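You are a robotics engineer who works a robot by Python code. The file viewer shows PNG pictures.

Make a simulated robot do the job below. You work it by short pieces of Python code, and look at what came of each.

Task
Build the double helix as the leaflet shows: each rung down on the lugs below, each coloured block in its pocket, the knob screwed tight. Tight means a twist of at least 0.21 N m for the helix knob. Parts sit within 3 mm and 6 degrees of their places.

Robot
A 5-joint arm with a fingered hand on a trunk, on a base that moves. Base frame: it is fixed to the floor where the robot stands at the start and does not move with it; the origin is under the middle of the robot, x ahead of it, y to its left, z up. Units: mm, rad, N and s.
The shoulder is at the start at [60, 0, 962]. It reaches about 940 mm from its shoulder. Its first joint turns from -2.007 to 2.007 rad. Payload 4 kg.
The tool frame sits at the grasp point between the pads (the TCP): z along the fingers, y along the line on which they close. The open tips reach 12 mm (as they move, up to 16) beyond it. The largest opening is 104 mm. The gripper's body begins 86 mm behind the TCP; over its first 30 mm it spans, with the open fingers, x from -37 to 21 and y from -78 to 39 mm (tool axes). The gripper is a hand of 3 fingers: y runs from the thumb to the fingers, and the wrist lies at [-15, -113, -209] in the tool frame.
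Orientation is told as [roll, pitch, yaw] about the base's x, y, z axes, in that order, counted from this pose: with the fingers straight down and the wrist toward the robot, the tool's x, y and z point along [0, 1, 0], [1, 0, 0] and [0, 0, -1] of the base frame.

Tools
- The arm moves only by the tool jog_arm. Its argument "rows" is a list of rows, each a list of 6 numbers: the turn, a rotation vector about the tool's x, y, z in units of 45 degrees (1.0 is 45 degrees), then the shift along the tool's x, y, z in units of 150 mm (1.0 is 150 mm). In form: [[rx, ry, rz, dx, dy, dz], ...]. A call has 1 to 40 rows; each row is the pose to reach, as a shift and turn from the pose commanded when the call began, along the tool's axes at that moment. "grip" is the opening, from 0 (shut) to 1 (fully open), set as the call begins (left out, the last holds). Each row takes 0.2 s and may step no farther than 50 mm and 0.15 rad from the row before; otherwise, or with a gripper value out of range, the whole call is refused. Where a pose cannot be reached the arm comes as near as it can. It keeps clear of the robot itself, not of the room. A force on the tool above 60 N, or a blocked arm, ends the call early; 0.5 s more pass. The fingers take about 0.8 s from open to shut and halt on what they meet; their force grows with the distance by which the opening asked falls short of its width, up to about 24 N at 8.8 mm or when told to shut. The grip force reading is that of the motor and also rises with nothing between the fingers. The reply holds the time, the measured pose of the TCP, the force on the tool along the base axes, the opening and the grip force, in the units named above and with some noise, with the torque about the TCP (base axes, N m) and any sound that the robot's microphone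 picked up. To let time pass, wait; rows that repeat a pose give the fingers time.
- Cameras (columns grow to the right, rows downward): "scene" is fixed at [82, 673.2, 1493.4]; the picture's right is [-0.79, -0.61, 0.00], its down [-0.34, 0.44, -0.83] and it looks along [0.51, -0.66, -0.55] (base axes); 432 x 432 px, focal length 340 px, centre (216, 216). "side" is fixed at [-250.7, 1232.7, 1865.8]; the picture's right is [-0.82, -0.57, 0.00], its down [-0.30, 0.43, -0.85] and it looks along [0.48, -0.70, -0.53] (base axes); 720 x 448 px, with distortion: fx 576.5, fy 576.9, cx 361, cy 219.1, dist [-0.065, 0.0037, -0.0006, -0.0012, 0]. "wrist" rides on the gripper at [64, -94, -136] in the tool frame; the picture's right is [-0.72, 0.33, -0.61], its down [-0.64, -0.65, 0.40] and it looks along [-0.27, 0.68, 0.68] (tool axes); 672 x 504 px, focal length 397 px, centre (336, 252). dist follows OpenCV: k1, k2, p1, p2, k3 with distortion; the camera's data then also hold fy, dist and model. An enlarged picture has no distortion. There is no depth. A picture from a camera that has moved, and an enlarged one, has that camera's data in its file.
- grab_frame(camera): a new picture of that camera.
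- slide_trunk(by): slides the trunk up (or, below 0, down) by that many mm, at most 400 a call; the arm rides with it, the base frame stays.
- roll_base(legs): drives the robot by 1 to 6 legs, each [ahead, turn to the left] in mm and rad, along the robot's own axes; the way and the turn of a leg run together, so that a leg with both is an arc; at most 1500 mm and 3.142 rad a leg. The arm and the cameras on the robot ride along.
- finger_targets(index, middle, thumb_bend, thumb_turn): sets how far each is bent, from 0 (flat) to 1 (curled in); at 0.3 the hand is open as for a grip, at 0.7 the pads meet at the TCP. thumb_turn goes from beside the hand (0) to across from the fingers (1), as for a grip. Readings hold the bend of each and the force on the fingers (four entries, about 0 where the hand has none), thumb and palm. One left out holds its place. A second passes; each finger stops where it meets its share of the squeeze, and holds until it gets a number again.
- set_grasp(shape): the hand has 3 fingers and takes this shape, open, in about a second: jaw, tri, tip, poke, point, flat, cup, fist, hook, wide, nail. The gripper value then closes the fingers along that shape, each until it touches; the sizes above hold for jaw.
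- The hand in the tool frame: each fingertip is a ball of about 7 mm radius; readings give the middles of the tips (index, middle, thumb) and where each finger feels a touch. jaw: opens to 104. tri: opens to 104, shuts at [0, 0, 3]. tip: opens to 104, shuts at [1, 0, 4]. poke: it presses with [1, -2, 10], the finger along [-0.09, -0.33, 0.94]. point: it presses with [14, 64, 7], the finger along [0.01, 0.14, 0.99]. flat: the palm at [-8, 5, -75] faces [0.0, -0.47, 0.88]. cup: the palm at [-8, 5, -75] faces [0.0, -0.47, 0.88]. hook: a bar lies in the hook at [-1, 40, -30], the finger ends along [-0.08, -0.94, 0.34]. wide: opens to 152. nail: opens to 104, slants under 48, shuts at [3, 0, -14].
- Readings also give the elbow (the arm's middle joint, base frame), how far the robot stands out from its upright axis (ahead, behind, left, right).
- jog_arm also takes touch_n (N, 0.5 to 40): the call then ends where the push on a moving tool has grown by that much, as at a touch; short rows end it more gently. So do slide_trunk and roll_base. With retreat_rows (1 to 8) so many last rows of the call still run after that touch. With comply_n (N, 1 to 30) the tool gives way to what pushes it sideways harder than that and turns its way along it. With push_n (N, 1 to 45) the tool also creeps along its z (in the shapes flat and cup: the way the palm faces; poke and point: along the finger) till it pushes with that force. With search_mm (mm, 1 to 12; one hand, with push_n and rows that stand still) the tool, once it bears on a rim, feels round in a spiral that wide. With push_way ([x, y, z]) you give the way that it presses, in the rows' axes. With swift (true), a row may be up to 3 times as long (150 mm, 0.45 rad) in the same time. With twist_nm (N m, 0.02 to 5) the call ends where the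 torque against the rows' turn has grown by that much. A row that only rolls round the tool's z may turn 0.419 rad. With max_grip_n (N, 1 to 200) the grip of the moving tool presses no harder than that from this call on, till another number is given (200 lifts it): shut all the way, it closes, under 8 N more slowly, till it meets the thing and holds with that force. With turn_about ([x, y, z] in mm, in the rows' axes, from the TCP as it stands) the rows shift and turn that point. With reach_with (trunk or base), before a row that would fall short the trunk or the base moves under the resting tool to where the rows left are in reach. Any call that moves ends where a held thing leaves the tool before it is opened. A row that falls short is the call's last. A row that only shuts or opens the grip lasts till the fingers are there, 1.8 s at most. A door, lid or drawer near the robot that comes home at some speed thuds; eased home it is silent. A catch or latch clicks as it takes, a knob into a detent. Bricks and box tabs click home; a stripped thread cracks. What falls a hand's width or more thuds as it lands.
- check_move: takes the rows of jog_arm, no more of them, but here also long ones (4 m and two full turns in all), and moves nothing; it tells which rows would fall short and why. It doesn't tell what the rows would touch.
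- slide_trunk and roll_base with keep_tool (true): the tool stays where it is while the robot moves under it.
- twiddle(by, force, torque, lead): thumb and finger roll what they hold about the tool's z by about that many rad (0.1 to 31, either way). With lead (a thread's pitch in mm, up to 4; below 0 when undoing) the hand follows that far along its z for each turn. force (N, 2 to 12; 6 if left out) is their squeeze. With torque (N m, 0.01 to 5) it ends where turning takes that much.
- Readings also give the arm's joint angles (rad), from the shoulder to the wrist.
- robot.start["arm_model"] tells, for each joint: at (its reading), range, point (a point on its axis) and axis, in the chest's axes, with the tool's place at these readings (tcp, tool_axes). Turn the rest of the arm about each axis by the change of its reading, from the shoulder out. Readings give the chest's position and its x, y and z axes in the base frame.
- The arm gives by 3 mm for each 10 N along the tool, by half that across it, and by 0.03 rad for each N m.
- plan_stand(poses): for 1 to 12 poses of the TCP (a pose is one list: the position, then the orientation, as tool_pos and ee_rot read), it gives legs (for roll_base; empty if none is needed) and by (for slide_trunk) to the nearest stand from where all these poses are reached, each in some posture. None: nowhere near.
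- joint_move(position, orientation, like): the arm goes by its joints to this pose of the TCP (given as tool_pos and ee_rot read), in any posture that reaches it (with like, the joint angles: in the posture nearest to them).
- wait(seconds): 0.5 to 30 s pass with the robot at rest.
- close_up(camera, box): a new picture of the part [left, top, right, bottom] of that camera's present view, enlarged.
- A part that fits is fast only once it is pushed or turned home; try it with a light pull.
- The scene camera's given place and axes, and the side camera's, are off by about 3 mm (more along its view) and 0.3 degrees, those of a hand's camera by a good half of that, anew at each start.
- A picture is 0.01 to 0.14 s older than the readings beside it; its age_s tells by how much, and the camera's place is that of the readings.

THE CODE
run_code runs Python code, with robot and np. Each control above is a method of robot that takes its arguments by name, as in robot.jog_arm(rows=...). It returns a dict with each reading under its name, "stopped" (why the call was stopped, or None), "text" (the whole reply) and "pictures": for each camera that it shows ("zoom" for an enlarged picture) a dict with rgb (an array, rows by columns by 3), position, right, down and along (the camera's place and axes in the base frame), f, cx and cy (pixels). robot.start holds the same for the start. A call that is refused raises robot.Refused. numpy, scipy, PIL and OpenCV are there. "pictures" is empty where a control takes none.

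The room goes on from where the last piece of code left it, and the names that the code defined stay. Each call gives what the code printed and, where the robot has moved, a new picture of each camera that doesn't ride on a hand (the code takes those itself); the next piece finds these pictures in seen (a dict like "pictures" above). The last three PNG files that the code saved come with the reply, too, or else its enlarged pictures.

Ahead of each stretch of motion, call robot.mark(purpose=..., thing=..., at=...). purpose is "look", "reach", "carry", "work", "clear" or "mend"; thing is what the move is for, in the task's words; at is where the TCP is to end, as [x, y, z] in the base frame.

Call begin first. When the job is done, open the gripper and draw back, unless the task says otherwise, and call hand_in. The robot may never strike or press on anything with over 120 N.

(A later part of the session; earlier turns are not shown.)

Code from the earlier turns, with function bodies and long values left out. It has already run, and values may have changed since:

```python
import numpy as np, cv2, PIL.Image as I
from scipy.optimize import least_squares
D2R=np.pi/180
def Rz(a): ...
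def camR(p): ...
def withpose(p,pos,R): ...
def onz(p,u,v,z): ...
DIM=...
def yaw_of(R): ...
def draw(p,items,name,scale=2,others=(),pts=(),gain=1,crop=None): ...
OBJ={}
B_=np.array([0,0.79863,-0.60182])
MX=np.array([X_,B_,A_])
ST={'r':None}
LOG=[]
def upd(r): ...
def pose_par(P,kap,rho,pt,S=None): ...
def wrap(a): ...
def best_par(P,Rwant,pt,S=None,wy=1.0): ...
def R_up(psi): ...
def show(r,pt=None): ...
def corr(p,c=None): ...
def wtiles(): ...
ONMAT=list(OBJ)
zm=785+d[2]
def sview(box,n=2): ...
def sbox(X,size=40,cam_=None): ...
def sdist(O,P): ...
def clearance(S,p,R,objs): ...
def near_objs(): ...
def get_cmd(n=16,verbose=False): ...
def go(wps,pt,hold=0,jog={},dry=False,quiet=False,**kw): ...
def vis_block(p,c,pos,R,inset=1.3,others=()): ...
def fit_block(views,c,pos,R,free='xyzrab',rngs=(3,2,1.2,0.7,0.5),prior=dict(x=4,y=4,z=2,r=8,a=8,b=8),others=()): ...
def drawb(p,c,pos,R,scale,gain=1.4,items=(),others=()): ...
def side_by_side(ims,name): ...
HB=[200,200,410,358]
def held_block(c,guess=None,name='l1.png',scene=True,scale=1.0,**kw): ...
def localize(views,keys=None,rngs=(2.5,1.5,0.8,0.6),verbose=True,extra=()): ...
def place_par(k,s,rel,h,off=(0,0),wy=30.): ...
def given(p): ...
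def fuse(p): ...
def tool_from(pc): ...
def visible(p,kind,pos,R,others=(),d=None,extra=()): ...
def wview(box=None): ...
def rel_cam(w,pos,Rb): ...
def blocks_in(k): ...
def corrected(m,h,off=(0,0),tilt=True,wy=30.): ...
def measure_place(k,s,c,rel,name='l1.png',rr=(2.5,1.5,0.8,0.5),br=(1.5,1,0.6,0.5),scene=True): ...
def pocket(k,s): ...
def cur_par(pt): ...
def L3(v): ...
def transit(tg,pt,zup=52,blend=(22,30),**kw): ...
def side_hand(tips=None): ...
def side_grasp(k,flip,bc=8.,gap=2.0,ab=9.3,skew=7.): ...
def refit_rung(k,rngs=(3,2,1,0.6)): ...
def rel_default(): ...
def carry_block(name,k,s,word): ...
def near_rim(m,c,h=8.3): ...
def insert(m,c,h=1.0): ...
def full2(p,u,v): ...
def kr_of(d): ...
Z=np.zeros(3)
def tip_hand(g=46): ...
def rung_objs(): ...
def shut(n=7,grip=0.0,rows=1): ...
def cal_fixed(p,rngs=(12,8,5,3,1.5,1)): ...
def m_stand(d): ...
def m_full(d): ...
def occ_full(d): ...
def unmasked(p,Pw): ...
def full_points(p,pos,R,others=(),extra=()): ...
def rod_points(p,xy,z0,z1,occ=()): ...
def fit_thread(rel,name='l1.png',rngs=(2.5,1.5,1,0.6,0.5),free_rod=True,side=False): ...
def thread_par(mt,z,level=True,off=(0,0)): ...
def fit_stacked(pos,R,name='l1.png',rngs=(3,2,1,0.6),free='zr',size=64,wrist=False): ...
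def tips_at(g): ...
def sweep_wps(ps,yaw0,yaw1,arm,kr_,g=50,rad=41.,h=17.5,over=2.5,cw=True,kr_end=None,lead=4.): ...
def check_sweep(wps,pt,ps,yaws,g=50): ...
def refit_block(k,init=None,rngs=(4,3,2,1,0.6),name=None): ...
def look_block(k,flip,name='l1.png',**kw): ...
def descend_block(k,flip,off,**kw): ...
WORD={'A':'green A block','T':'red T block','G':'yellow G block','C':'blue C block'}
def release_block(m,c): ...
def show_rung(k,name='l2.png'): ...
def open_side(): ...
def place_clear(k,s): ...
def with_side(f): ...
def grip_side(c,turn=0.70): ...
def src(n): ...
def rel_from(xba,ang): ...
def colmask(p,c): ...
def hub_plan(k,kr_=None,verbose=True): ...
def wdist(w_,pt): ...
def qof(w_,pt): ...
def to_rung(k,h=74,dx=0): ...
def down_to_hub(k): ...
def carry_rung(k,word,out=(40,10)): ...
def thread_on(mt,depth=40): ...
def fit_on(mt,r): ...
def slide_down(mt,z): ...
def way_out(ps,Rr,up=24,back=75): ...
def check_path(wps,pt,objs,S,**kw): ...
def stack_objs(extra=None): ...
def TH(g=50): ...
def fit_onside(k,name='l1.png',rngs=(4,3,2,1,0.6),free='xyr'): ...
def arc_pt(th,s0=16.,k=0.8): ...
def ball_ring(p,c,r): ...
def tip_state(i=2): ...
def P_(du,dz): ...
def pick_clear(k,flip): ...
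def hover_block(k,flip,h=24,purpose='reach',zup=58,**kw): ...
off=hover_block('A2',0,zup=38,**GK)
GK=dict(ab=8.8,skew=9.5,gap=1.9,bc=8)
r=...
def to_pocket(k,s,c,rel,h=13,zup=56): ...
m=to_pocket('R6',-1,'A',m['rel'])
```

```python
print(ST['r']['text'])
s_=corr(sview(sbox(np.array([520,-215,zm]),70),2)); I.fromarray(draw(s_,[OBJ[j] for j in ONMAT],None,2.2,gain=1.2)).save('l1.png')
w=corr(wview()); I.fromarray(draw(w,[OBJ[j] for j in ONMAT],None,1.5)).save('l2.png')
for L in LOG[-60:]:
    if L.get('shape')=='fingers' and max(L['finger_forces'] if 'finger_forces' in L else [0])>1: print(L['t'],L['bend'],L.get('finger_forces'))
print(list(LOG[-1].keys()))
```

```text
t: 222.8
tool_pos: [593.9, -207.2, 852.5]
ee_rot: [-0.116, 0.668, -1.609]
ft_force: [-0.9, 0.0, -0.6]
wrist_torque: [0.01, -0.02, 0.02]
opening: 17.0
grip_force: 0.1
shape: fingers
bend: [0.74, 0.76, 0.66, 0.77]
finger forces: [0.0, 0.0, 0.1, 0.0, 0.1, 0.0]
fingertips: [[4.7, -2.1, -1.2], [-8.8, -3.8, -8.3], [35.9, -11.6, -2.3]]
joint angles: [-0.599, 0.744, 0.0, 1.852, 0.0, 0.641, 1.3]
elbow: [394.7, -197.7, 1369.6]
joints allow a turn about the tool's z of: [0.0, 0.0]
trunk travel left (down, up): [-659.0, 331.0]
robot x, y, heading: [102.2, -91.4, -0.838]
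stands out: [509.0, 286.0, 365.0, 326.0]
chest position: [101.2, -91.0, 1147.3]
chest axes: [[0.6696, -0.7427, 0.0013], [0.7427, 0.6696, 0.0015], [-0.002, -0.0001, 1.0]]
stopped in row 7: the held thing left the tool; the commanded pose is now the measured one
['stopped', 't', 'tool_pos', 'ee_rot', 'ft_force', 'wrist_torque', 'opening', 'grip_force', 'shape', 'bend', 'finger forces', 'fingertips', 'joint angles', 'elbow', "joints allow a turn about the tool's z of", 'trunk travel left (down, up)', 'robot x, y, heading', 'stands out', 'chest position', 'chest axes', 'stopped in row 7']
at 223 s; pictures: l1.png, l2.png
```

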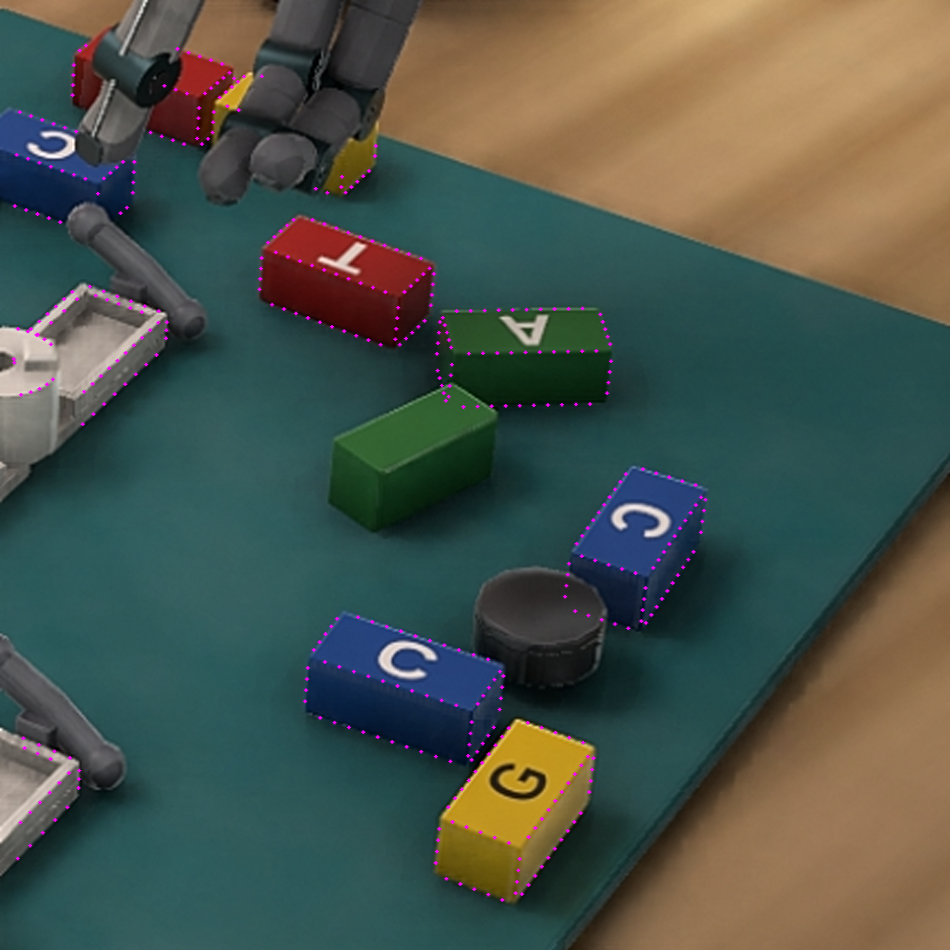

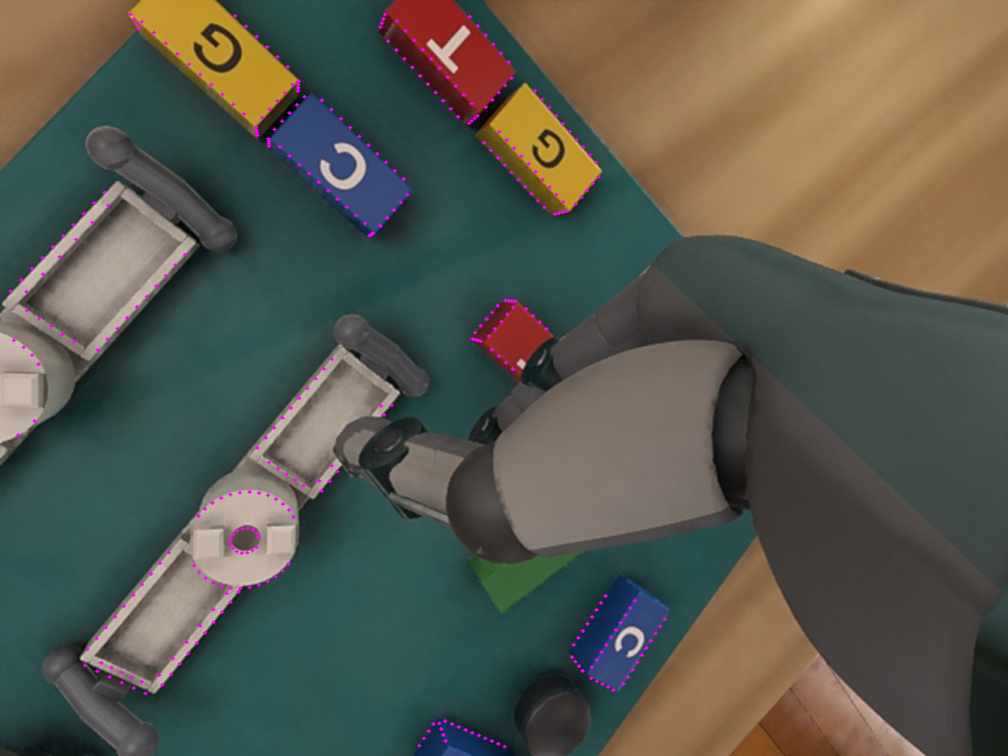

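```python
for L in LOG:
    if L.get('shape')=='fingers':
        T_=np.array(L['fingertips'])@MX.T
        print('%.1f'%L['t'],L['bend'],'ff',L['finger forces'][0],L['finger forces'][4],'gf',L['grip_force'],'idx',T_[0].round(1),'th',T_[2].round(1),'z %.0f'%L['tool_pos'][2],(L['stopped'] or '')[:40])
```

```text
3.3 [0.75, 0.76, 0.76, 0.73] ff 0.1 0.1 gf 0.0 idx [ 4.5 -1.4 -5.2] th [39.5  6.2 -4.3] z 1020 
4.6 [0.74, 0.76, 0.78, 0.63] ff 0.0 0.0 gf 0.0 idx [ 4.6 -1.9 -3. ] th [48.5 11.9 -5.5] z 1020 
7.8 [0.74, 0.76, 0.77, 0.61] ff 0.0 0.0 gf 0.1 idx [ 4.6 -1.9 -3. ] th [49.3 11.3 -7.3] z 902 
9.3 [0.74, 0.76, 0.77, 0.61] ff 0.0 0.0 gf 0.0 idx [ 4.6 -1.9 -3. ] th [49.3 11.3 -7.3] z 825 
15.2 [0.74, 0.76, 0.77, 0.61] ff 0.0 0.0 gf 0.0 idx [ 4.6 -1.9 -3. ] th [49.3 11.3 -7.3] z 822 
16.6 [0.74, 0.76, 0.77, 0.61] ff 0.0 0.0 gf 0.1 idx [ 4.6 -1.9 -3. ] th [49.3 11.3 -7.3] z 797 
17.9 [0.74, 0.76, 0.74, 0.77] ff 7.4 7.7 gf 8.0 idx [ 6.1 -0.2 -2.6] th [40.5  6.4 -4.2] z 798 
19.0 [0.74, 0.76, 0.74, 0.72] ff 3.5 3.3 gf 3.8 idx [ 6.  -1.2 -3.4] th [39.2  6.5 -5.9] z 828 
22.7 [0.74, 0.76, 0.74, 0.72] ff 3.5 3.3 gf 3.4 idx [ 6.  -1.2 -3.4] th [39.2  6.5 -5.9] z 819 
23.5 [0.74, 0.76, 0.74, 0.72] ff 3.4 3.1 gf 3.5 idx [ 6.  -1.2 -3.4] th [39.2  6.5 -5.9] z 812 
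24.6 [0.74, 0.76, 0.74, 0.72] ff 3.4 3.3 gf 3.4 idx [ 6.  -1.2 -3.4] th [39.2  6.5 -5.9] z 803 
25.6 [0.74, 0.76, 0.76, 0.61] ff 0.1 0.0 gf 0.1 idx [ 6.6 -1.2 -2.1] th [53.4 15.  -9.5] z 803 
29.4 [0.74, 0.76, 0.75, 0.56] ff 0.0 0.1 gf 0.1 idx [ 6.6 -1.2 -2.1] th [53.  15.5 -8.7] z 817 
32.3 [0.74, 0.76, 0.75, 0.56] ff 0.2 0.0 gf 0.4 idx [ 6.6 -1.2 -2.1] th [53.  15.5 -8.7] z 797 
33.7 [0.74, 0.76, 0.76, 0.77] ff 17.7 17.3 gf 17.1 idx [ 4.8 -0.2 -2.6] th [37.7  6.7 -3.6] z 797 
37.6 [0.74, 0.76, 0.76, 0.77] ff 14.3 14.3 gf 13.8 idx [ 6.1 -0.3 -2.4] th [38.   5.6 -4.6] z 813 
38.3 [0.74, 0.76, 0.76, 0.77] ff 14.4 14.3 gf 14.7 idx [ 6.1 -0.3 -2.4] th [38.   5.6 -4.6] z 811 
40.0 [0.74, 0.76, 0.76, 0.77] ff 15.5 14.7 gf 14.8 idx [ 5.4 -0.1 -3.1] th [38.5  6.  -4.8] z 805 stopped in row 5: the force on the tool 
41.0 [0.74, 0.76, 0.76, 0.77] ff 16.7 15.1 gf 15.4 idx [ 6.7 -0.7 -3.1] th [38.5  6.  -4.8] z 803 stopped in row 1: the force on the tool 
42.3 [0.74, 0.76, 0.78, 0.62] ff 3.0 0.1 gf 1.0 idx [ 7.   1.4 -2.7] th [51.7 15.9 -7.6] z 804 
45.4 [0.75, 0.76, 0.82, 0.07] ff 0.0 0.1 gf 0.0 idx [ 5.4 -2.  -5.4] th [ 75.5  41.9 -21.7] z 892 
101.0 [0.62, 0.9, 0.62, 0.96] ff 0.1 0.0 gf 0.1 idx [ 6.1 11.6 13.7] th [ 9.9 -8.5 -4.2] z 941 
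104.6 [0.7, 0.83, 0.75, 0.96] ff 0.0 0.0 gf 0.1 idx [7.7 4.9 7.1] th [13.3  0.1  0.1] z 942 
106.7 [0.7, 0.79, 0.74, 0.96] ff 0.1 0.0 gf 0.2 idx [5.8 5.7 7.4] th [13.   1.  -0.8] z 942 
108.0 [0.62, 0.76, 0.66, 0.94] ff 0.0 0.1 gf 0.0 idx [ 6.2 11.5 13.3] th [ 12.4 -18.1  -8.7] z 940 
109.0 [0.62, 0.76, 0.63, 0.94] ff 0.0 0.0 gf 0.0 idx [ 6.2 11.5 13.3] th [ 12.5 -18.7  -9.3] z 940 
111.4 [0.62, 0.76, 0.63, 0.59] ff 0.1 0.1 gf 0.0 idx [ 6.2 11.5 13.3] th [ 57.4  -7.3 -19.4] z 846 
112.3 [0.74, 0.76, 0.77, 0.61] ff 0.0 0.1 gf 0.1 idx [ 4.9 -0.5 -2.7] th [50.1 12.  -7.9] z 846 
114.7 [0.74, 0.76, 0.77, 0.61] ff 0.1 0.0 gf 0.0 idx [ 4.9 -0.5 -2.7] th [50.1 12.  -7.9] z 798 
115.7 [0.74, 0.76, 0.76, 0.79] ff 13.7 14.7 gf 14.7 idx [ 4.9 -0.5 -2.7] th [38.2  5.3 -4.5] z 799 
119.5 [0.74, 0.76, 0.74, 0.71] ff 2.7 2.7 gf 2.8 idx [ 6.2 -0.7 -2.9] th [42.8  7.1 -5.6] z 815 
120.3 [0.74, 0.76, 0.74, 0.71] ff 2.8 2.8 gf 2.7 idx [ 6.2 -0.7 -2.9] th [42.8  7.1 -5.6] z 810 
121.6 [0.74, 0.76, 0.74, 0.71] ff 2.9 2.7 gf 2.8 idx [ 5.7 -0.8 -3.7] th [42.8  7.1 -5.6] z 804 
122.9 [0.74, 0.76, 0.73, 0.65] ff 0.0 0.0 gf 0.0 idx [ 6.  -0.1 -2.4] th [ 51.1   4.1 -10.3] z 804 
127.2 [0.74, 0.76, 0.72, 0.56] ff 0.0 0.0 gf 0.1 idx [ 6.  -0.1 -2.4] th [ 56.6   6.9 -12.5] z 821 
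128.5 [0.74, 0.76, 0.72, 0.56] ff 0.0 0.2 gf 0.2 idx [ 6.  -0.1 -2.4] th [ 56.6   6.9 -12.5] z 797 
129.8 [0.74, 0.76, 0.73, 0.8] ff 13.5 14.1 gf 14.1 idx [ 4.8  0.1 -0.9] th [37.4  5.6 -2.6] z 799 
131.1 [0.74, 0.76, 0.76, 0.77] ff 0.1 0.0 gf 0.1 idx [ 4.9 -1.1 -2.4] th [34.2  9.4 -0.3] z 852 stopped in row 5: the held thing left th
132.4 [0.74, 0.76, 0.77, 0.68] ff 0.1 0.0 gf 0.2 idx [ 4.9 -1.1 -2.4] th [43.7 10.  -4.6] z 852 
134.4 [0.74, 0.76, 0.77, 0.62] ff 0.0 0.0 gf 0.1 idx [ 4.9 -1.1 -2.4] th [49.  10.8 -7. ] z 819 
135.9 [0.74, 0.76, 0.77, 0.62] ff 0.1 0.1 gf 0.1 idx [ 4.9 -1.1 -2.4] th [49.  10.8 -7. ] z 797 
137.2 [0.74, 0.76, 0.76, 0.74] ff 3.4 4.1 gf 4.0 idx [ 4.9 -1.1 -2.4] th [40.3  6.7 -3.8] z 797 
141.3 [0.74, 0.76, 0.76, 0.7] ff 1.5 1.5 gf 1.7 idx [ 5.6  0.4 -2.6] th [42.2  8.3 -3.1] z 816 
142.1 [0.74, 0.76, 0.76, 0.7] ff 1.5 1.4 gf 1.6 idx [ 5.6  0.4 -2.6] th [42.2  8.3 -3.1] z 811 
143.4 [0.74, 0.76, 0.76, 0.7] ff 1.5 1.5 gf 1.5 idx [ 5.6  0.4 -2.6] th [42.2  8.3 -3.1] z 807 
144.6 [0.73, 0.76, 0.78, 0.68] ff 1.0 0.3 gf 0.6 idx [ 6.   1.9 -0.5] th [43.  10.2 -4.4] z 807 
149.8 [0.74, 0.76, 0.77, 0.62] ff 0.0 0.1 gf 0.1 idx [ 5.5 -0.5 -2.1] th [48.8 11.2 -6.4] z 865 
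198.7 [0.63, 0.85, 0.85, 0.8] ff 0.1 0.0 gf 0.1 idx [ 6.8  5.6 12.2] th [26.1 23.  -7.9] z 827 
200.2 [0.74, 0.76, 0.76, 0.73] ff 0.0 0.1 gf 0.0 idx [ 5.5 -0.7 -3.4] th [38.5  7.4 -3.9] z 827 
201.4 [0.74, 0.76, 0.76, 0.63] ff 0.0 0.0 gf 0.0 idx [ 5.5 -0.7 -3.4] th [48.7 11.7 -6.4] z 827 
204.1 [0.74, 0.76, 0.75, 0.62] ff 3.8 0.1 gf 2.4 idx [ 5.6 -1.6 -4.1] th [48.8 11.5 -6.9] z 811 
206.7 [0.74, 0.76, 0.75, 0.62] ff 0.1 0.3 gf 0.2 idx [ 5.6 -1.6 -4.1] th [48.8 11.5 -6.9] z 814 
211.3 [0.74, 0.76, 0.77, 0.62] ff 0.0 0.0 gf 0.1 idx [ 5.6 -1.6 -4.1] th [48.6 11.3 -6.2] z 820 
213.3 [0.74, 0.76, 0.77, 0.62] ff 0.1 0.0 gf 0.1 idx [ 5.6 -1.6 -4.1] th [48.6 11.3 -6.2] z 820 
215.9 [0.74, 0.76, 0.77, 0.62] ff 0.0 0.0 gf 0.0 idx [ 5.6 -1.6 -4.1] th [48.6 11.3 -6.2] z 821 
217.3 [0.74, 0.76, 0.77, 0.62] ff 0.1 0.1 gf 0.0 idx [ 5.6 -1.6 -4.1] th [48.6 11.3 -6.2] z 796 
218.4 [0.74, 0.76, 0.75, 0.77] ff 10.6 10.3 gf 10.4 idx [ 6.  -0.6 -3.2] th [40.4  7.2 -3.9] z 797 
221.0 [0.74, 0.76, 0.74, 0.75] ff 9.7 10.2 gf 9.9 idx [ 5.6 -1.2 -3.3] th [37.6 -0.7 -5.8] z 853 stopped in row 11: the held thing left t
222.8 [0.74, 0.76, 0.66, 0.77] ff 0.0 0.1 gf 0.1 idx [ 4.7 -1.  -2.2] th [35.9 -7.9 -8.8] z 852 stopped in row 7: the held thing left th
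at 223 s; pictures: none, as the robot has not moved
```

```python
s_=corr(sview(sbox(np.array([535,-195,zm+8]),26),3))
W0,H0=DIM['W'],DIM['H']; res_=[]
for nm,(Wd,Ht) in (('up/down',(W0,H0)),('side',(H0,W0))):
    DIM['W'],DIM['H']=Wd,Ht
    try:
        c=onz(s_,np.array([216.,216.]),zm+8) if False else None
        best=None
        for x0,y0 in ((535,-195),(540,-200),(535,-205),(530,-195),(540,-192)):
            p2,R2,inf=fit_block([s_],'A',np.array([x0,y0,zm],float),Rz(78*D2R),free='xyr',rngs=(6,4,3,2,1,0.6),prior=dict(x=30,y=30,r=30))
            q_=(inf['n'][0]*inf['inl']) if inf['n'] else 0
            if best is None or q_>best[0]: best=(q_,p2,R2,inf)
        print(nm,best[1].round(1),round(yaw_of(best[2]),1),best[3]); res_.append((best,drawb(s_,'A',best[1],best[2],1.8,gain=1.6)))
    finally: DIM['W'],DIM['H']=W0,H0
side_by_side([r_[1] for r_ in res_],'l1.png')
w=corr(wview([290,330,410,420])); I.fromarray(draw(w,[],None,1.2,gain=1.6)).save('l2.png')
```

```text
up/down [ 532.5 -199.1  787.7] 73.4 {'n': [105], 'med': 0.091, 'inl': 0.82, 'dx': [-2.5, -4.1, -4.6]}
side [ 531.6 -195.6  787.7] 75.9 {'n': [126], 'med': 0.127, 'inl': 0.88, 'dx': [-8.4, -3.6, -2.1]}
at 223 s; pictures: l1.png, l2.png
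```

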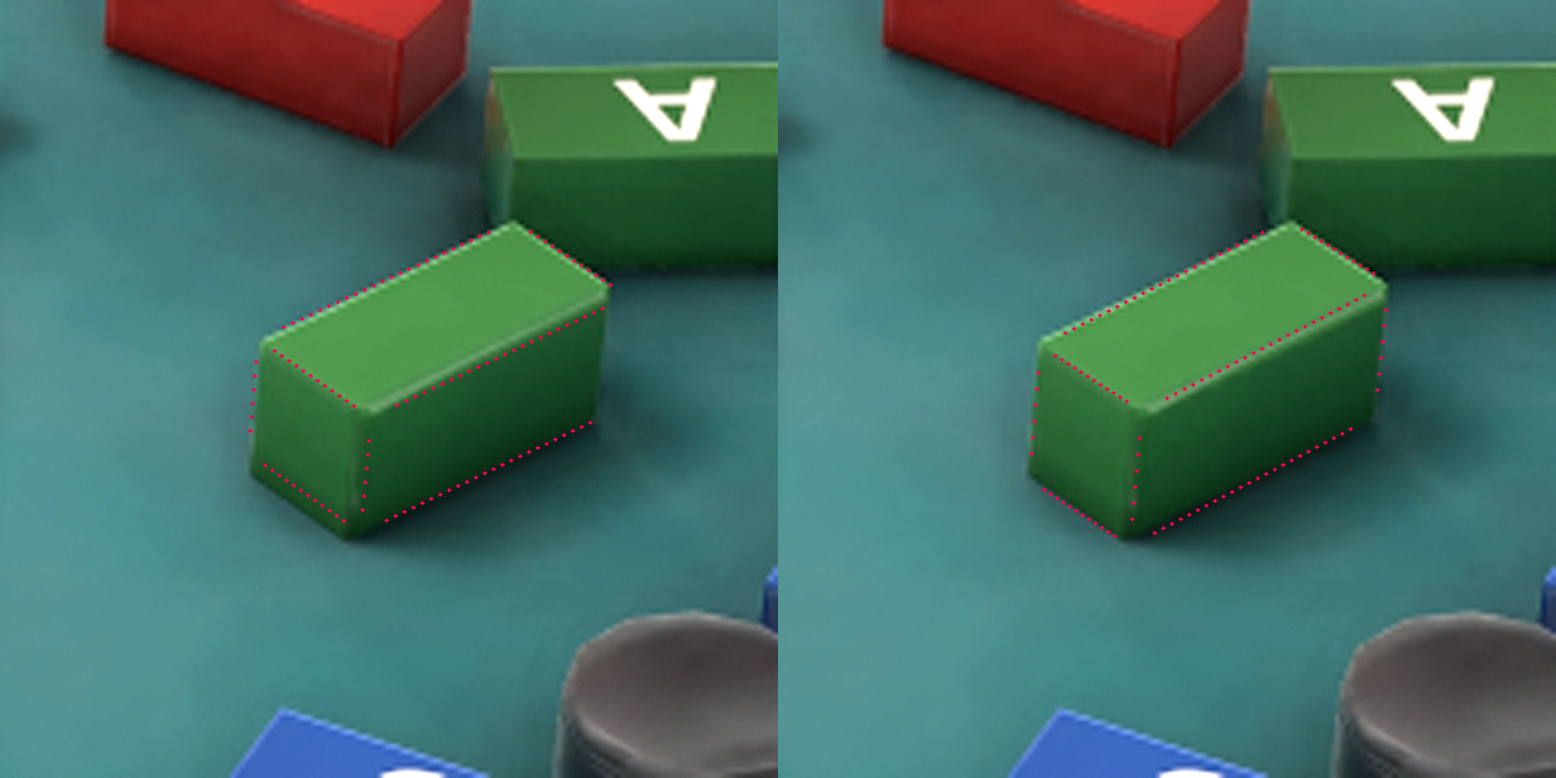

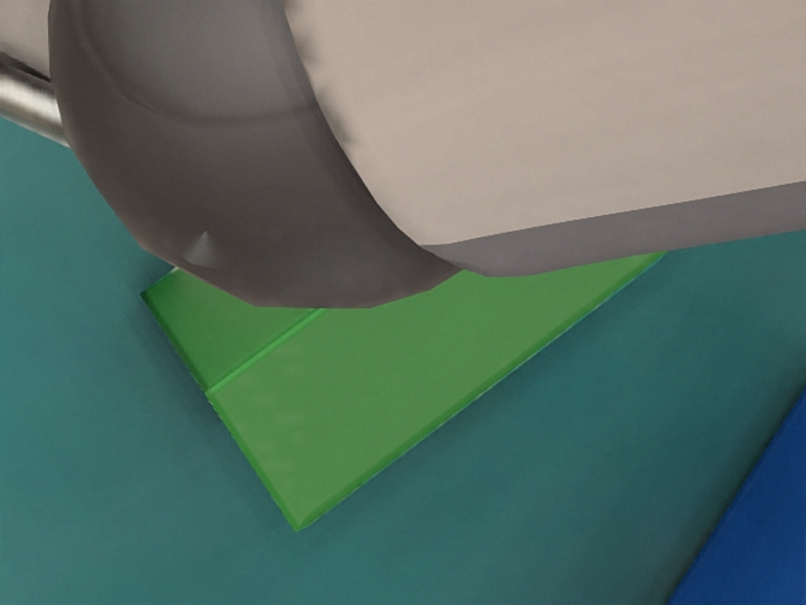

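```python
OBJ['A2']=['onside',np.array([532.3,-196.3,zm]),Rz(75.5*D2R)]; ONMAT.append('A2')
refit_block('A3'); refit_rung('R6')
for sk in (9.5,):
    P,R,pt=side_grasp('A3',1,**GK); S=side_hand(); Pw=S[:,:3]@R.T+P-R@pt
    print(clearance(S,P-R@pt,R,rung_objs()))
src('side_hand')
```

```text
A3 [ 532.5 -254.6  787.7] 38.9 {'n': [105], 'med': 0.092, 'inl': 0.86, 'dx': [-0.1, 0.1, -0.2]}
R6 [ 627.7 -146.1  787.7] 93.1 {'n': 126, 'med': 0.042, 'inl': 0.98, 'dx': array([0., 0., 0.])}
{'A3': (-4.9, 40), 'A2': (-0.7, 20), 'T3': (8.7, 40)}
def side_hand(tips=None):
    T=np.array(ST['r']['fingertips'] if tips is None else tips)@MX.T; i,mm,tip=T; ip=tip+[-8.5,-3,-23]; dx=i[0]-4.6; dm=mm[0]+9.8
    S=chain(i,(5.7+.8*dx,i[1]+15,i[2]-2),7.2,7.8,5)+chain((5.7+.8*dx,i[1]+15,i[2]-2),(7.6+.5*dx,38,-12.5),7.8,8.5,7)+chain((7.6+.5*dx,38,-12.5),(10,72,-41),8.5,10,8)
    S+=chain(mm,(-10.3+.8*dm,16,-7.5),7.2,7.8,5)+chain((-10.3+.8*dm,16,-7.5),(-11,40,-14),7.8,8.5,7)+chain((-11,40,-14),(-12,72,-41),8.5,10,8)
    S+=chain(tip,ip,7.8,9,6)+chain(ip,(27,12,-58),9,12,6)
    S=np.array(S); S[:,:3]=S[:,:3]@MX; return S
at 223 s; pictures: 2057_zoom.png, 2058_zoom.png, 2059_zoom.png
```

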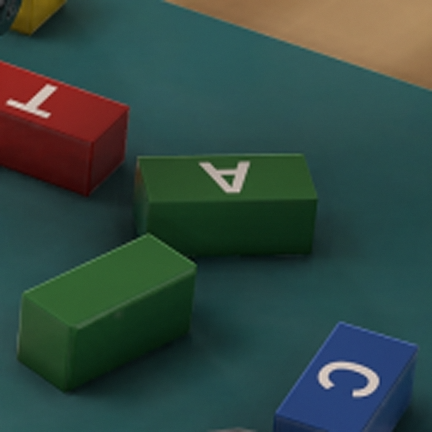

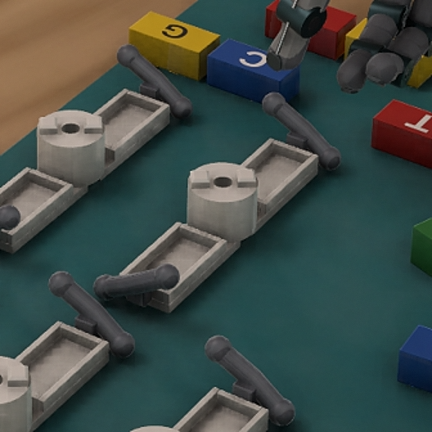

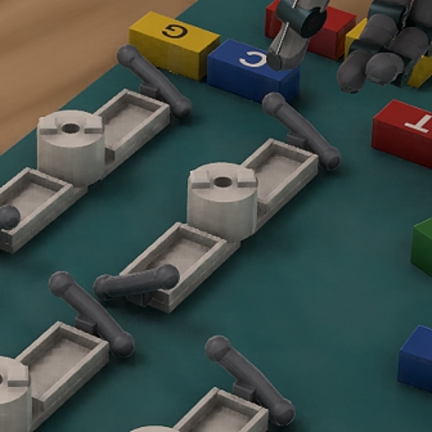

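```python
def open_side():
    r=upd(robot.finger_targets(index=0.745,thumb_bend=0.785,thumb_turn=0.55)); show(r); print(r['bend']); return r
o=OBJ['A2']; u=o[2][:,1].copy()
robot.mark(purpose='mend',thing=WORD['A'],at=L3(o[1]+u*(-12)+[0,0,25]))
r=open_side()
PT=MX.T@np.array([48.6,12.5,-5.8])
def roll_par(o,P,PT,kap=8*D2R):
    f=lambda x:wrap(np.arctan2(*(pose_par(P,kap,x[0],PT)[1]@B_)[[1,0]])-yaw_of(o[2])*D2R)
    x0=best_par(P,R_up(yaw_of(o[2])*D2R),PT)[0][4]; return np.r_[P,kap,least_squares(f,[x0]).x]
hv=roll_par(o,o[1]+u*6+[0,0,43],PT); print(hv)
for dd,hh in ((6,27),(17,23),(24,17),(35,30)):
    p,R,_=pose_par(o[1]+u*dd+[0,0,hh],hv[3],hv[4],PT); d=rung_objs(); d.pop('A2'); print(clearance(side_hand(np.array([[5.5,-1,-3],[-9.8,1,-8],[48.6,12.5,-5.8]])@MX),p,R,d))
C=cur_par(PT); b=hv.copy(); b[2]=zm+62
r=go([b,hv],PT,blend=16); print(r['bend'])
T=wtiles(); x,pcs=localize(T,verbose=True); tp,R=tool_from(pcs[0]); cur_par(Z)
PT=np.array(r['fingertips'][2]); off=tp+R@PT-ST['cmd'][0]-ST['cmd'][1]@PT; print('true-cmd',off.round(2))
w=wview([120,150,420,375]); pc=withpose(corr(w),pcs[0]['position'],camR(pcs[0])); side_by_side([draw(pc,[OBJ[j] for j in ONMAT],None,1.5)],'l1.png')
p2,R2=fit_onside('A2',name='l2.png')
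```

```text
t 224.1 tcp [ 594.8 -205.6  853.9] F [0.15, -0.15, 0.08] ff [0.1, 0.1, 0.1, 0.0, 0.1, 0.0] tips [[4.8, -0.4, -3.7], [-8.8, 2.0, -8.9], [44.2, 11.0, -4.9]] | stopped: None | []
[0.74, 0.76, 0.77, 0.68]
[ 5.26491114e+02 -1.94797720e+02  8.30674642e+02  1.39626340e-01
 -1.43405250e+00]
{'A3': (22.3, 0), 'T3': (25.3, 0), 'R6': (29.7, 34)}
{'A3': (15.8, 0), 'T3': (27.5, 20), 'C3': (30.4, 40)}
{'A3': (13.2, 0), 'C3': (23.4, 40), 'T3': (27.5, 20)}
{'C3': (16.8, 40), 'A3': (20.9, 0), 'knob': (22.3, 40)}
t 229.6 tcp [ 570.9 -218.2  831.3] F [-0.5, 0.6, -0.9] pt [ 526.6 -193.9  830.4] ff [0.0, 0.0, 0.0, 0.0, 0.0, 0.1] tips [[4.8, -0.4, -3.7], [-8.8, 2.0, -8.9], [48.5, 14.5, -5.6]] | stopped: None | ["joints allow a turn about the tool's z of: [0.0, -0.349]"]
   off aim [ 0.13  0.9  -0.24] meas-cmd [-0.62  1.51 -0.39] joints [-3.4 -1.9  6.1 -8.   1.7] last dq [ -8.  39.   2. -45. -43.]
[0.74, 0.76, 0.78, 0.62]
true - read [-0.19 -0.06  0.39  0.04 -0.21 -0.12] n 472 med 0.118
true-cmd [-1.1   0.95 -0.26]
[ 530.6 -195.5  787.7] 73.06839765895424 {'n': [122], 'med': 0.127, 'inl': 0.84, 'dx': [-1.7, 0.8, -2.4]}
at 230 s; pictures: scene, side, l1.png, l2.png
```

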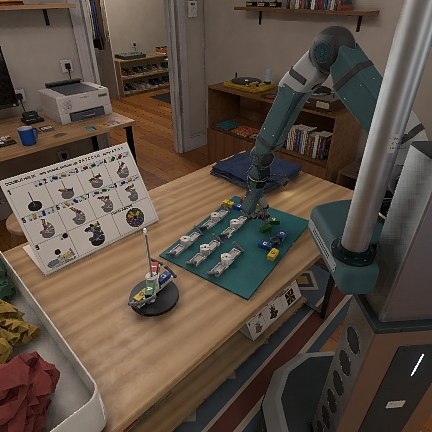

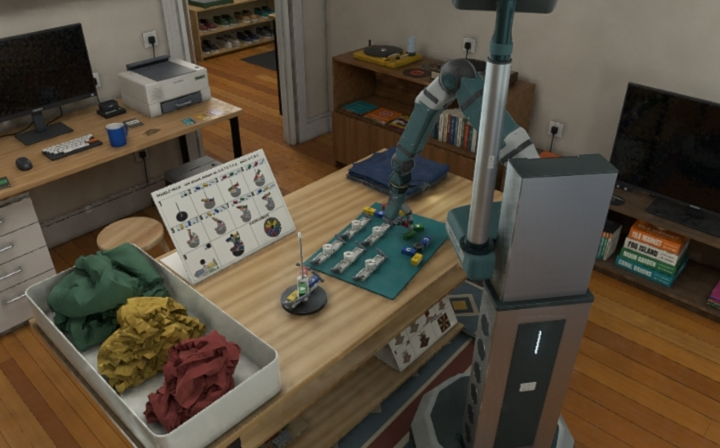

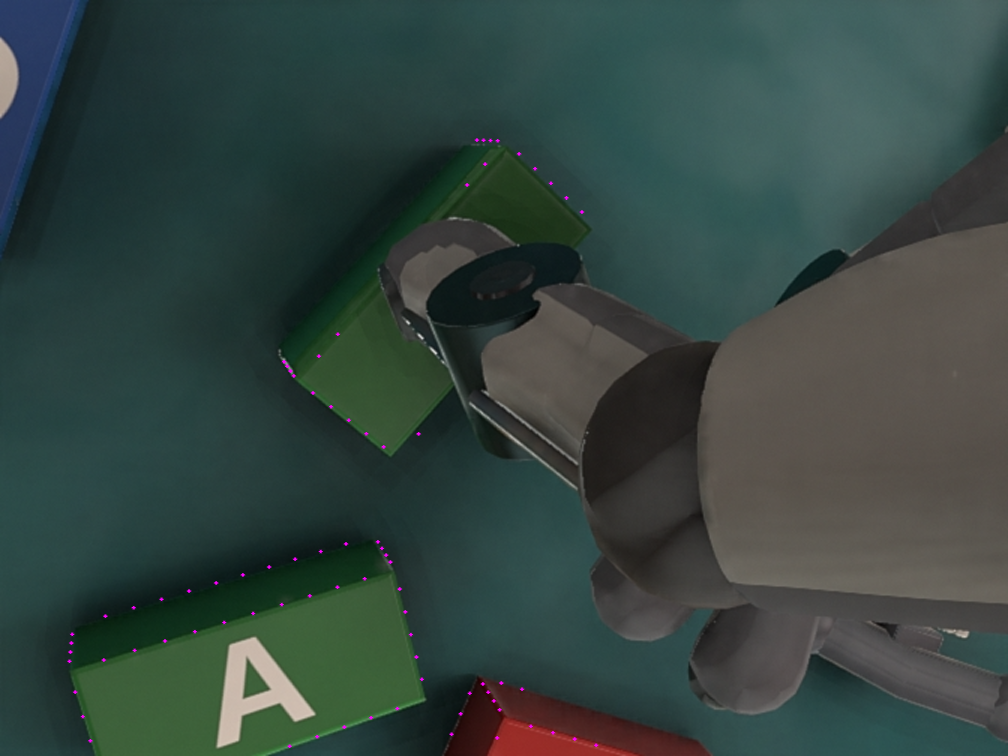

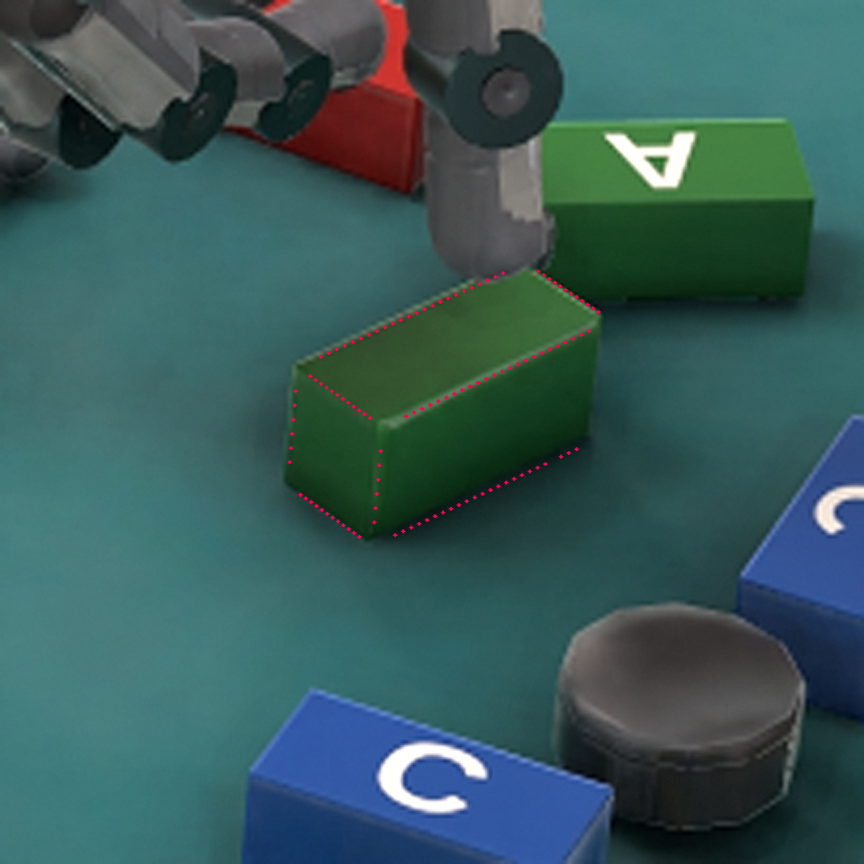

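```python
W0,H0=DIM['W'],DIM['H']; DIM['W'],DIM['H']=H0,W0
try: p2,R2,inf=fit_block([pc],'A',o[1],o[2],free='xyr',rngs=(2,1.2,0.7,0.5),prior=dict(x=5,y=5,r=5))
finally: DIM['W'],DIM['H']=W0,H0
print(p2,yaw_of(R2),inf); assert np.linalg.norm(p2-[531.3,-196.4,zm])<1.5
o[1],o[2]=p2,R2; u=R2[:,1].copy()
t_=roll_par(o,o[1]+u*6.0+[0,0,27.8]-off*[0.8,0.8,0.5],PT); via=t_.copy(); via[2]+=7
r=go([via,t_],PT,blend=4,vmax=6,vend=0.8,acc=1.2)
tip_state()
```

```text
[ 532.18537527 -196.53409405  787.67464183] 73.48966627868533 {'n': [80], 'med': 0.092, 'inl': 0.75, 'dx': [-0.1, -0.2, -2.0]}
t 231.5 tcp [ 568.8 -222.5  817.7] F [-0.9, 0.1, 0.4] pt [ 526.2 -194.6  816.7] ff [0.0, 0.0, 0.0, 0.1, 0.7, 0.1] tips [[4.8, -0.4, -3.7], [-8.8, 2.0, -8.9], [48.9, 13.1, -5.9]] | stopped: None | ['touch: [-, -, [50.0, 6.1, -2.4]]', "joints allow a turn about the tool's z of: [0.0, -0.349]"]
   off aim [-1.08  1.03  1.08] meas-cmd [-1.03  0.49  1.19] joints [-0.2 -6.5  8.4 -6.1  3.7] last dq [-0.  8. -2. -6.  0.]
true - read [-0.31 -0.14 -1.12  0.12 -0.15 -0.09] n 425 med 0.13
tip along u 6.5 height 27.6
contact along u 6.5, along block -7.9, height 19.7; from the tip centre [-6.6  0.  -7.9]
at 232 s; pictures: scene, side, l1.png
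```

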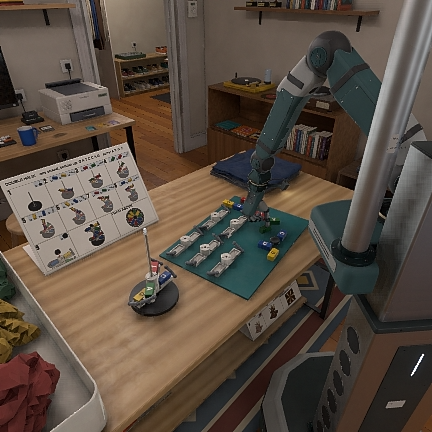

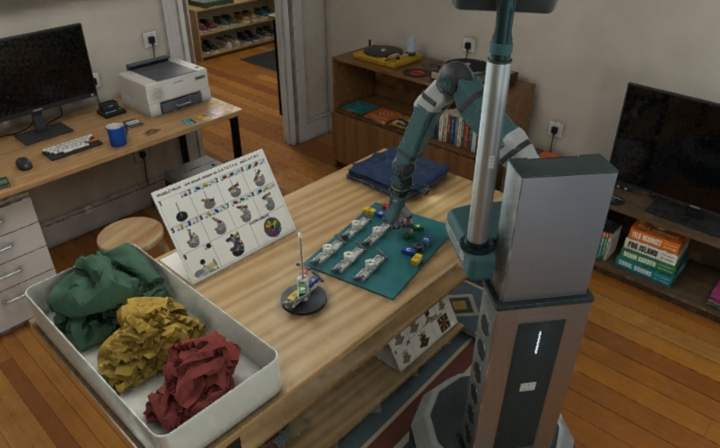

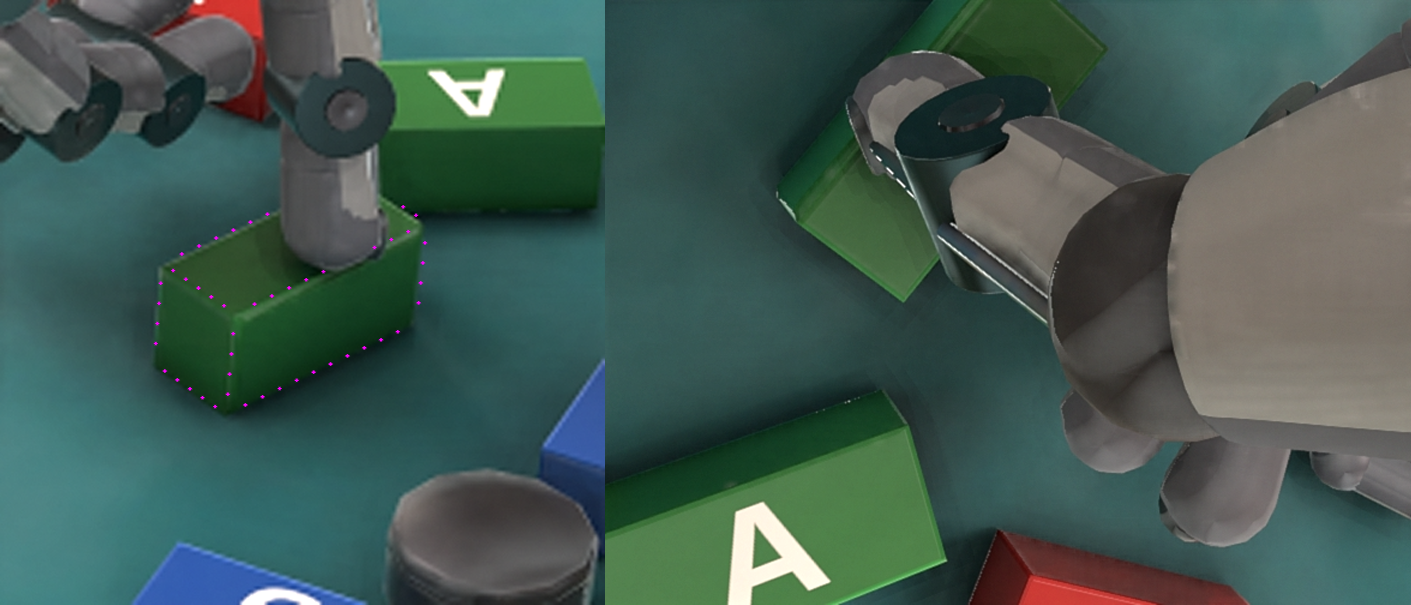

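```python
b0=cur_par(PT)
wps=[P_(0.2,-1.2),P_(3.5,-1.5),P_(7,-2.4),P_(10,-3.9),P_(13,-6.1),P_(15.5,-8.3),P_(18,-10.1),P_(24,-8),P_(27,5)]
r=go(wps,PT,blend=[0.6,1,1,1,1,1,1.5,3],vmax=2.4,vend=0.8,acc=0.5,jog=dict(touch_n=9))
s_=corr(sview(sbox(o[1]+u*14+[0,0,10],34),2)); w=wview([160,200,400,380])
side_by_side([draw(s_,[],None,1.4,gain=1.3),draw(corr(w),[],None,1.2,gain=1.3)],'l1.png')
```

```text
t 235.9 tcp [ 543.8 -215.1  821.6] F [-0.5, -0.3, 0.3] pt [ 500.9 -187.6  820.6] ff [0.0, 0.0, 0.0, 0.1, 0.0, 0.0] tips [[4.8, -0.4, -3.7], [-8.8, 2.0, -8.9], [48.2, 13.0, -6.6]] | stopped: None | ["joints allow a turn about the tool's z of: [0.0, -0.524]"]
   off aim [-0.46 -0.27  0.12] meas-cmd [-0.54 -0.35  0.32] joints [ 1.7 -2.9  4.4 -4.4  1.7] last dq [-0. -7.  3.  3. -0.]
at 236 s; pictures: scene, side, l1.png
```

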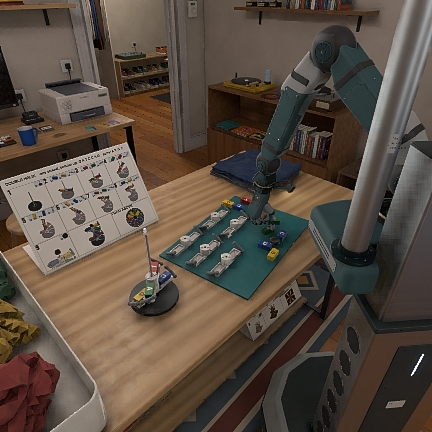

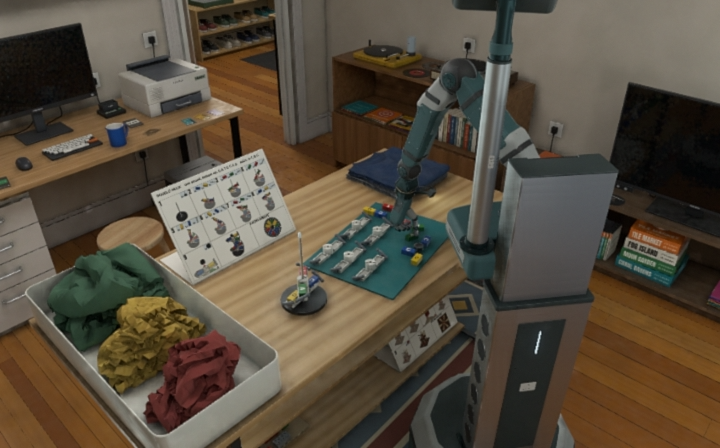

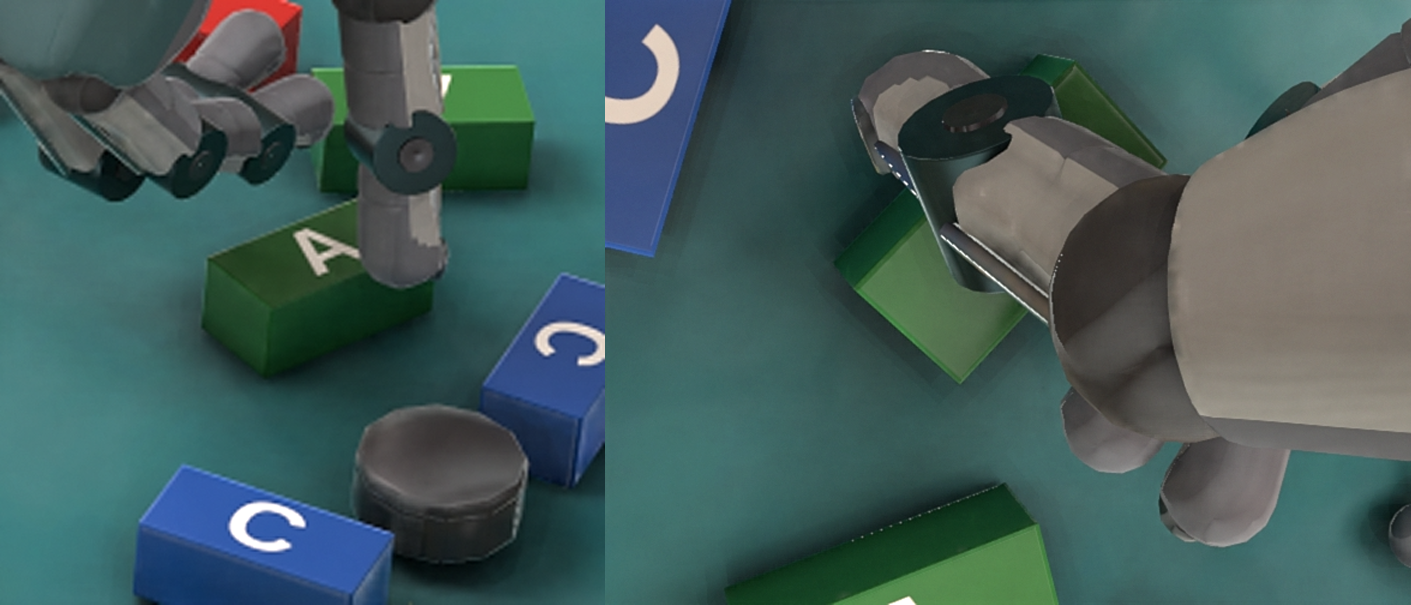

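```python
OBJ['A2'][0]='block'; refit_block('A2',init=(o[1]+u*13,o[2]))
off=look_block('A2',0,**GK); c=pick_clear('A2',0)
assert all(v[0]>3 for j,v in c.items() if j!='A2')
robot.mark(purpose='reach',thing=WORD['A'],at=L3(side_grasp('A2',0,**GK)[0]))
```

```text
A2 [ 521.1 -196.1  787.7] 68.2 {'n': [97], 'med': 0.097, 'inl': 0.88, 'dx': [1.4, -3.2, -5.3]}
A2 [ 521.4 -196.2  787.7] 69.7 {'n': [98], 'med': 0.103, 'inl': 0.83, 'dx': [0.2, -0.1, 1.6]}
true - read [ 0.28  0.76 -0.57  0.16 -0.26 -0.19] n 438 med 0.121
true-cmd [-0.38  0.68 -0.36] {'A2': (1.9, 0), 'A3': (8.9, 20), 'knob': (18.1, 40)}
A2 0 {'A2': (1.9, 0), 'A3': (8.9, 20), 'knob': (18.1, 40)} rho -68
at 236 s; pictures: l1.png
```

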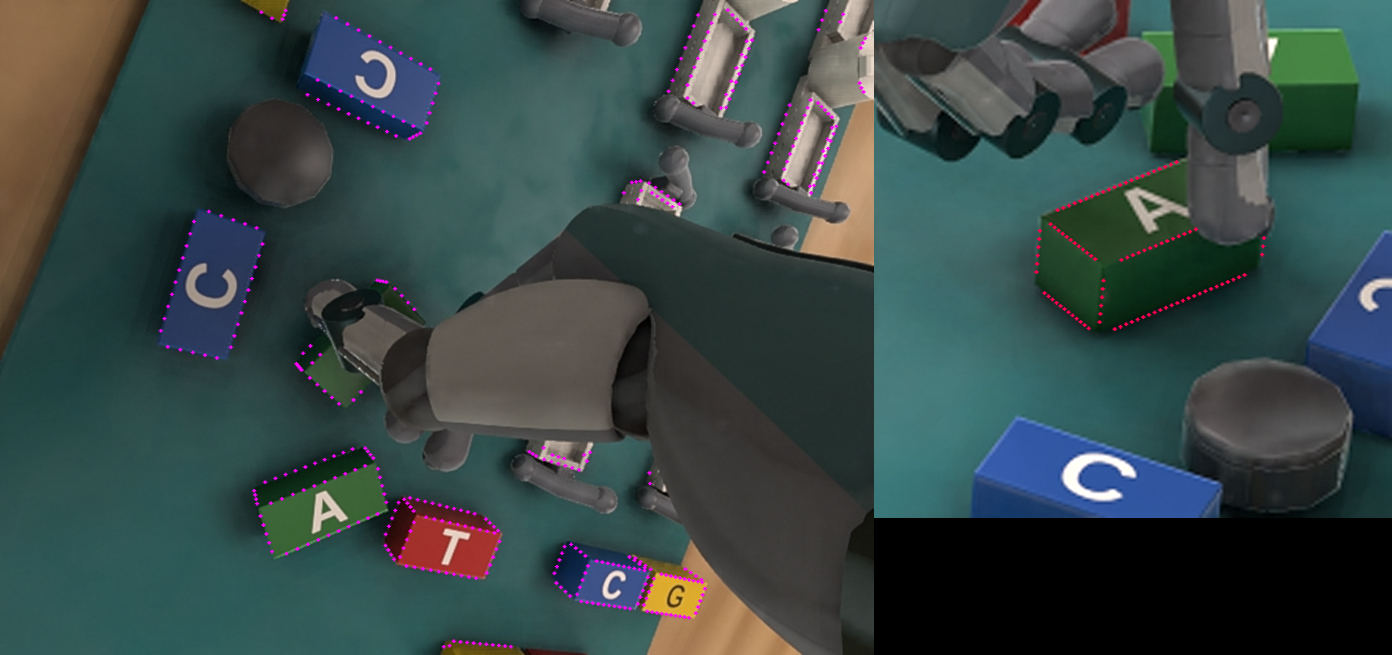

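```python
def look_block(k,flip,name='l1.png',**kw):
    """check the block's place, and give the hand's true offset from its commanded pose"""
    im=refit_block(k,rngs=(2,1,0.6)); T=wtiles(); o=OBJ[k]
    x,pcs=localize(T,verbose=True); tp,R=tool_from(pcs[0]); cur_par(Z)
    w=wview([170,190,400,362]); pc=withpose(corr(w),pcs[0]['position'],camR(pcs[0]))
    p2,R2,inf=fit_block([pc],k[0],o[1],o[2],free='xyr',rngs=(2,1.2,0.7,0.5),prior=dict(x=1.5,y=1.5,r=3)); print('wrist fit',inf)
    if inf['n'] and inf['n'][0]>35 and inf['inl']>0.65 and np.abs(inf['dx'][:2]).max()<2.5: o[1],o[2]=p2,R2
    P,Rg,pt=side_grasp(k,flip,**kw); off=tp+R@pt-ST['cmd'][0]-ST['cmd'][1]@pt
    c=clearance(side_hand(),P-Rg@pt,Rg,rung_objs()); print('true-cmd',off.round(2),c)
    side_by_side([drawb(pc,k[0],o[1],o[2],1.0),im],name)
    assert all(v[0]>2.5 for j,v in c.items() if j!=k) and c[k][0]>0.5
    return off
off=look_block('A2',0,**GK)
r=descend_block('A2',0,off,**GK)
if not r['stopped']:
    r=grip_side('A',0.70); print(r['bend'])
side_by_side([draw(corr(wview(HB)),[],None,1)],'l2.png')
```

```text
A2 [ 521.4 -196.2  787.7] 69.8 {'n': [98], 'med': 0.111, 'inl': 0.82, 'dx': [0.0, -0.0, 0.1]}
true - read [ 0.29  0.76 -0.56  0.16 -0.25 -0.19] n 438 med 0.118
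wrist fit {'n': [41], 'med': 0.077, 'inl': 1.0, 'dx': [0.4, -0.1, -1.7]}
true-cmd [-0.38  0.67 -0.34] {'A2': (1.9, 0), 'A3': (8.0, 20), 'knob': (18.6, 40)}
t 237.6 tcp [ 538.  -217.1  797.8] F [-0.3, 0.2, 0.9] pt [ 520.3 -197.   788.9] ff [0.1, 0.0, 0.0, 0.0, 0.1, 0.0] tips [[4.8, -0.4, -3.7], [-8.8, 2.0, -8.9], [48.2, 13.0, -6.6]] | stopped: None | ["joints allow a turn about the tool's z of: [0.0, 0.0]"]
   off aim [-1.84 -0.13  1.06] meas-cmd [-1.77  0.    1.12] joints [ 0.4 -7.1 11.  -7.8 -1.8] last dq [ -0.  38. -13. -25.   0.]
t 238.9 tcp [ 538.4 -216.8  798.2] F [0.19, -0.07, 1.3] ff [3.0, 0.0, 0.0, 0.1, 2.4, 0.0] tips [[6.4, -0.2, -2.9], [-9.9, 0.6, -7.8], [42.6, 8.8, -3.0]] | stopped: None | ['touch: [[8.4, 10.9, -12.0], -, [32.6, 2.3, -12.6]]']
[0.74, 0.76, 0.75, 0.72]
at 239 s; pictures: scene, side, l1.png, l2.png
```

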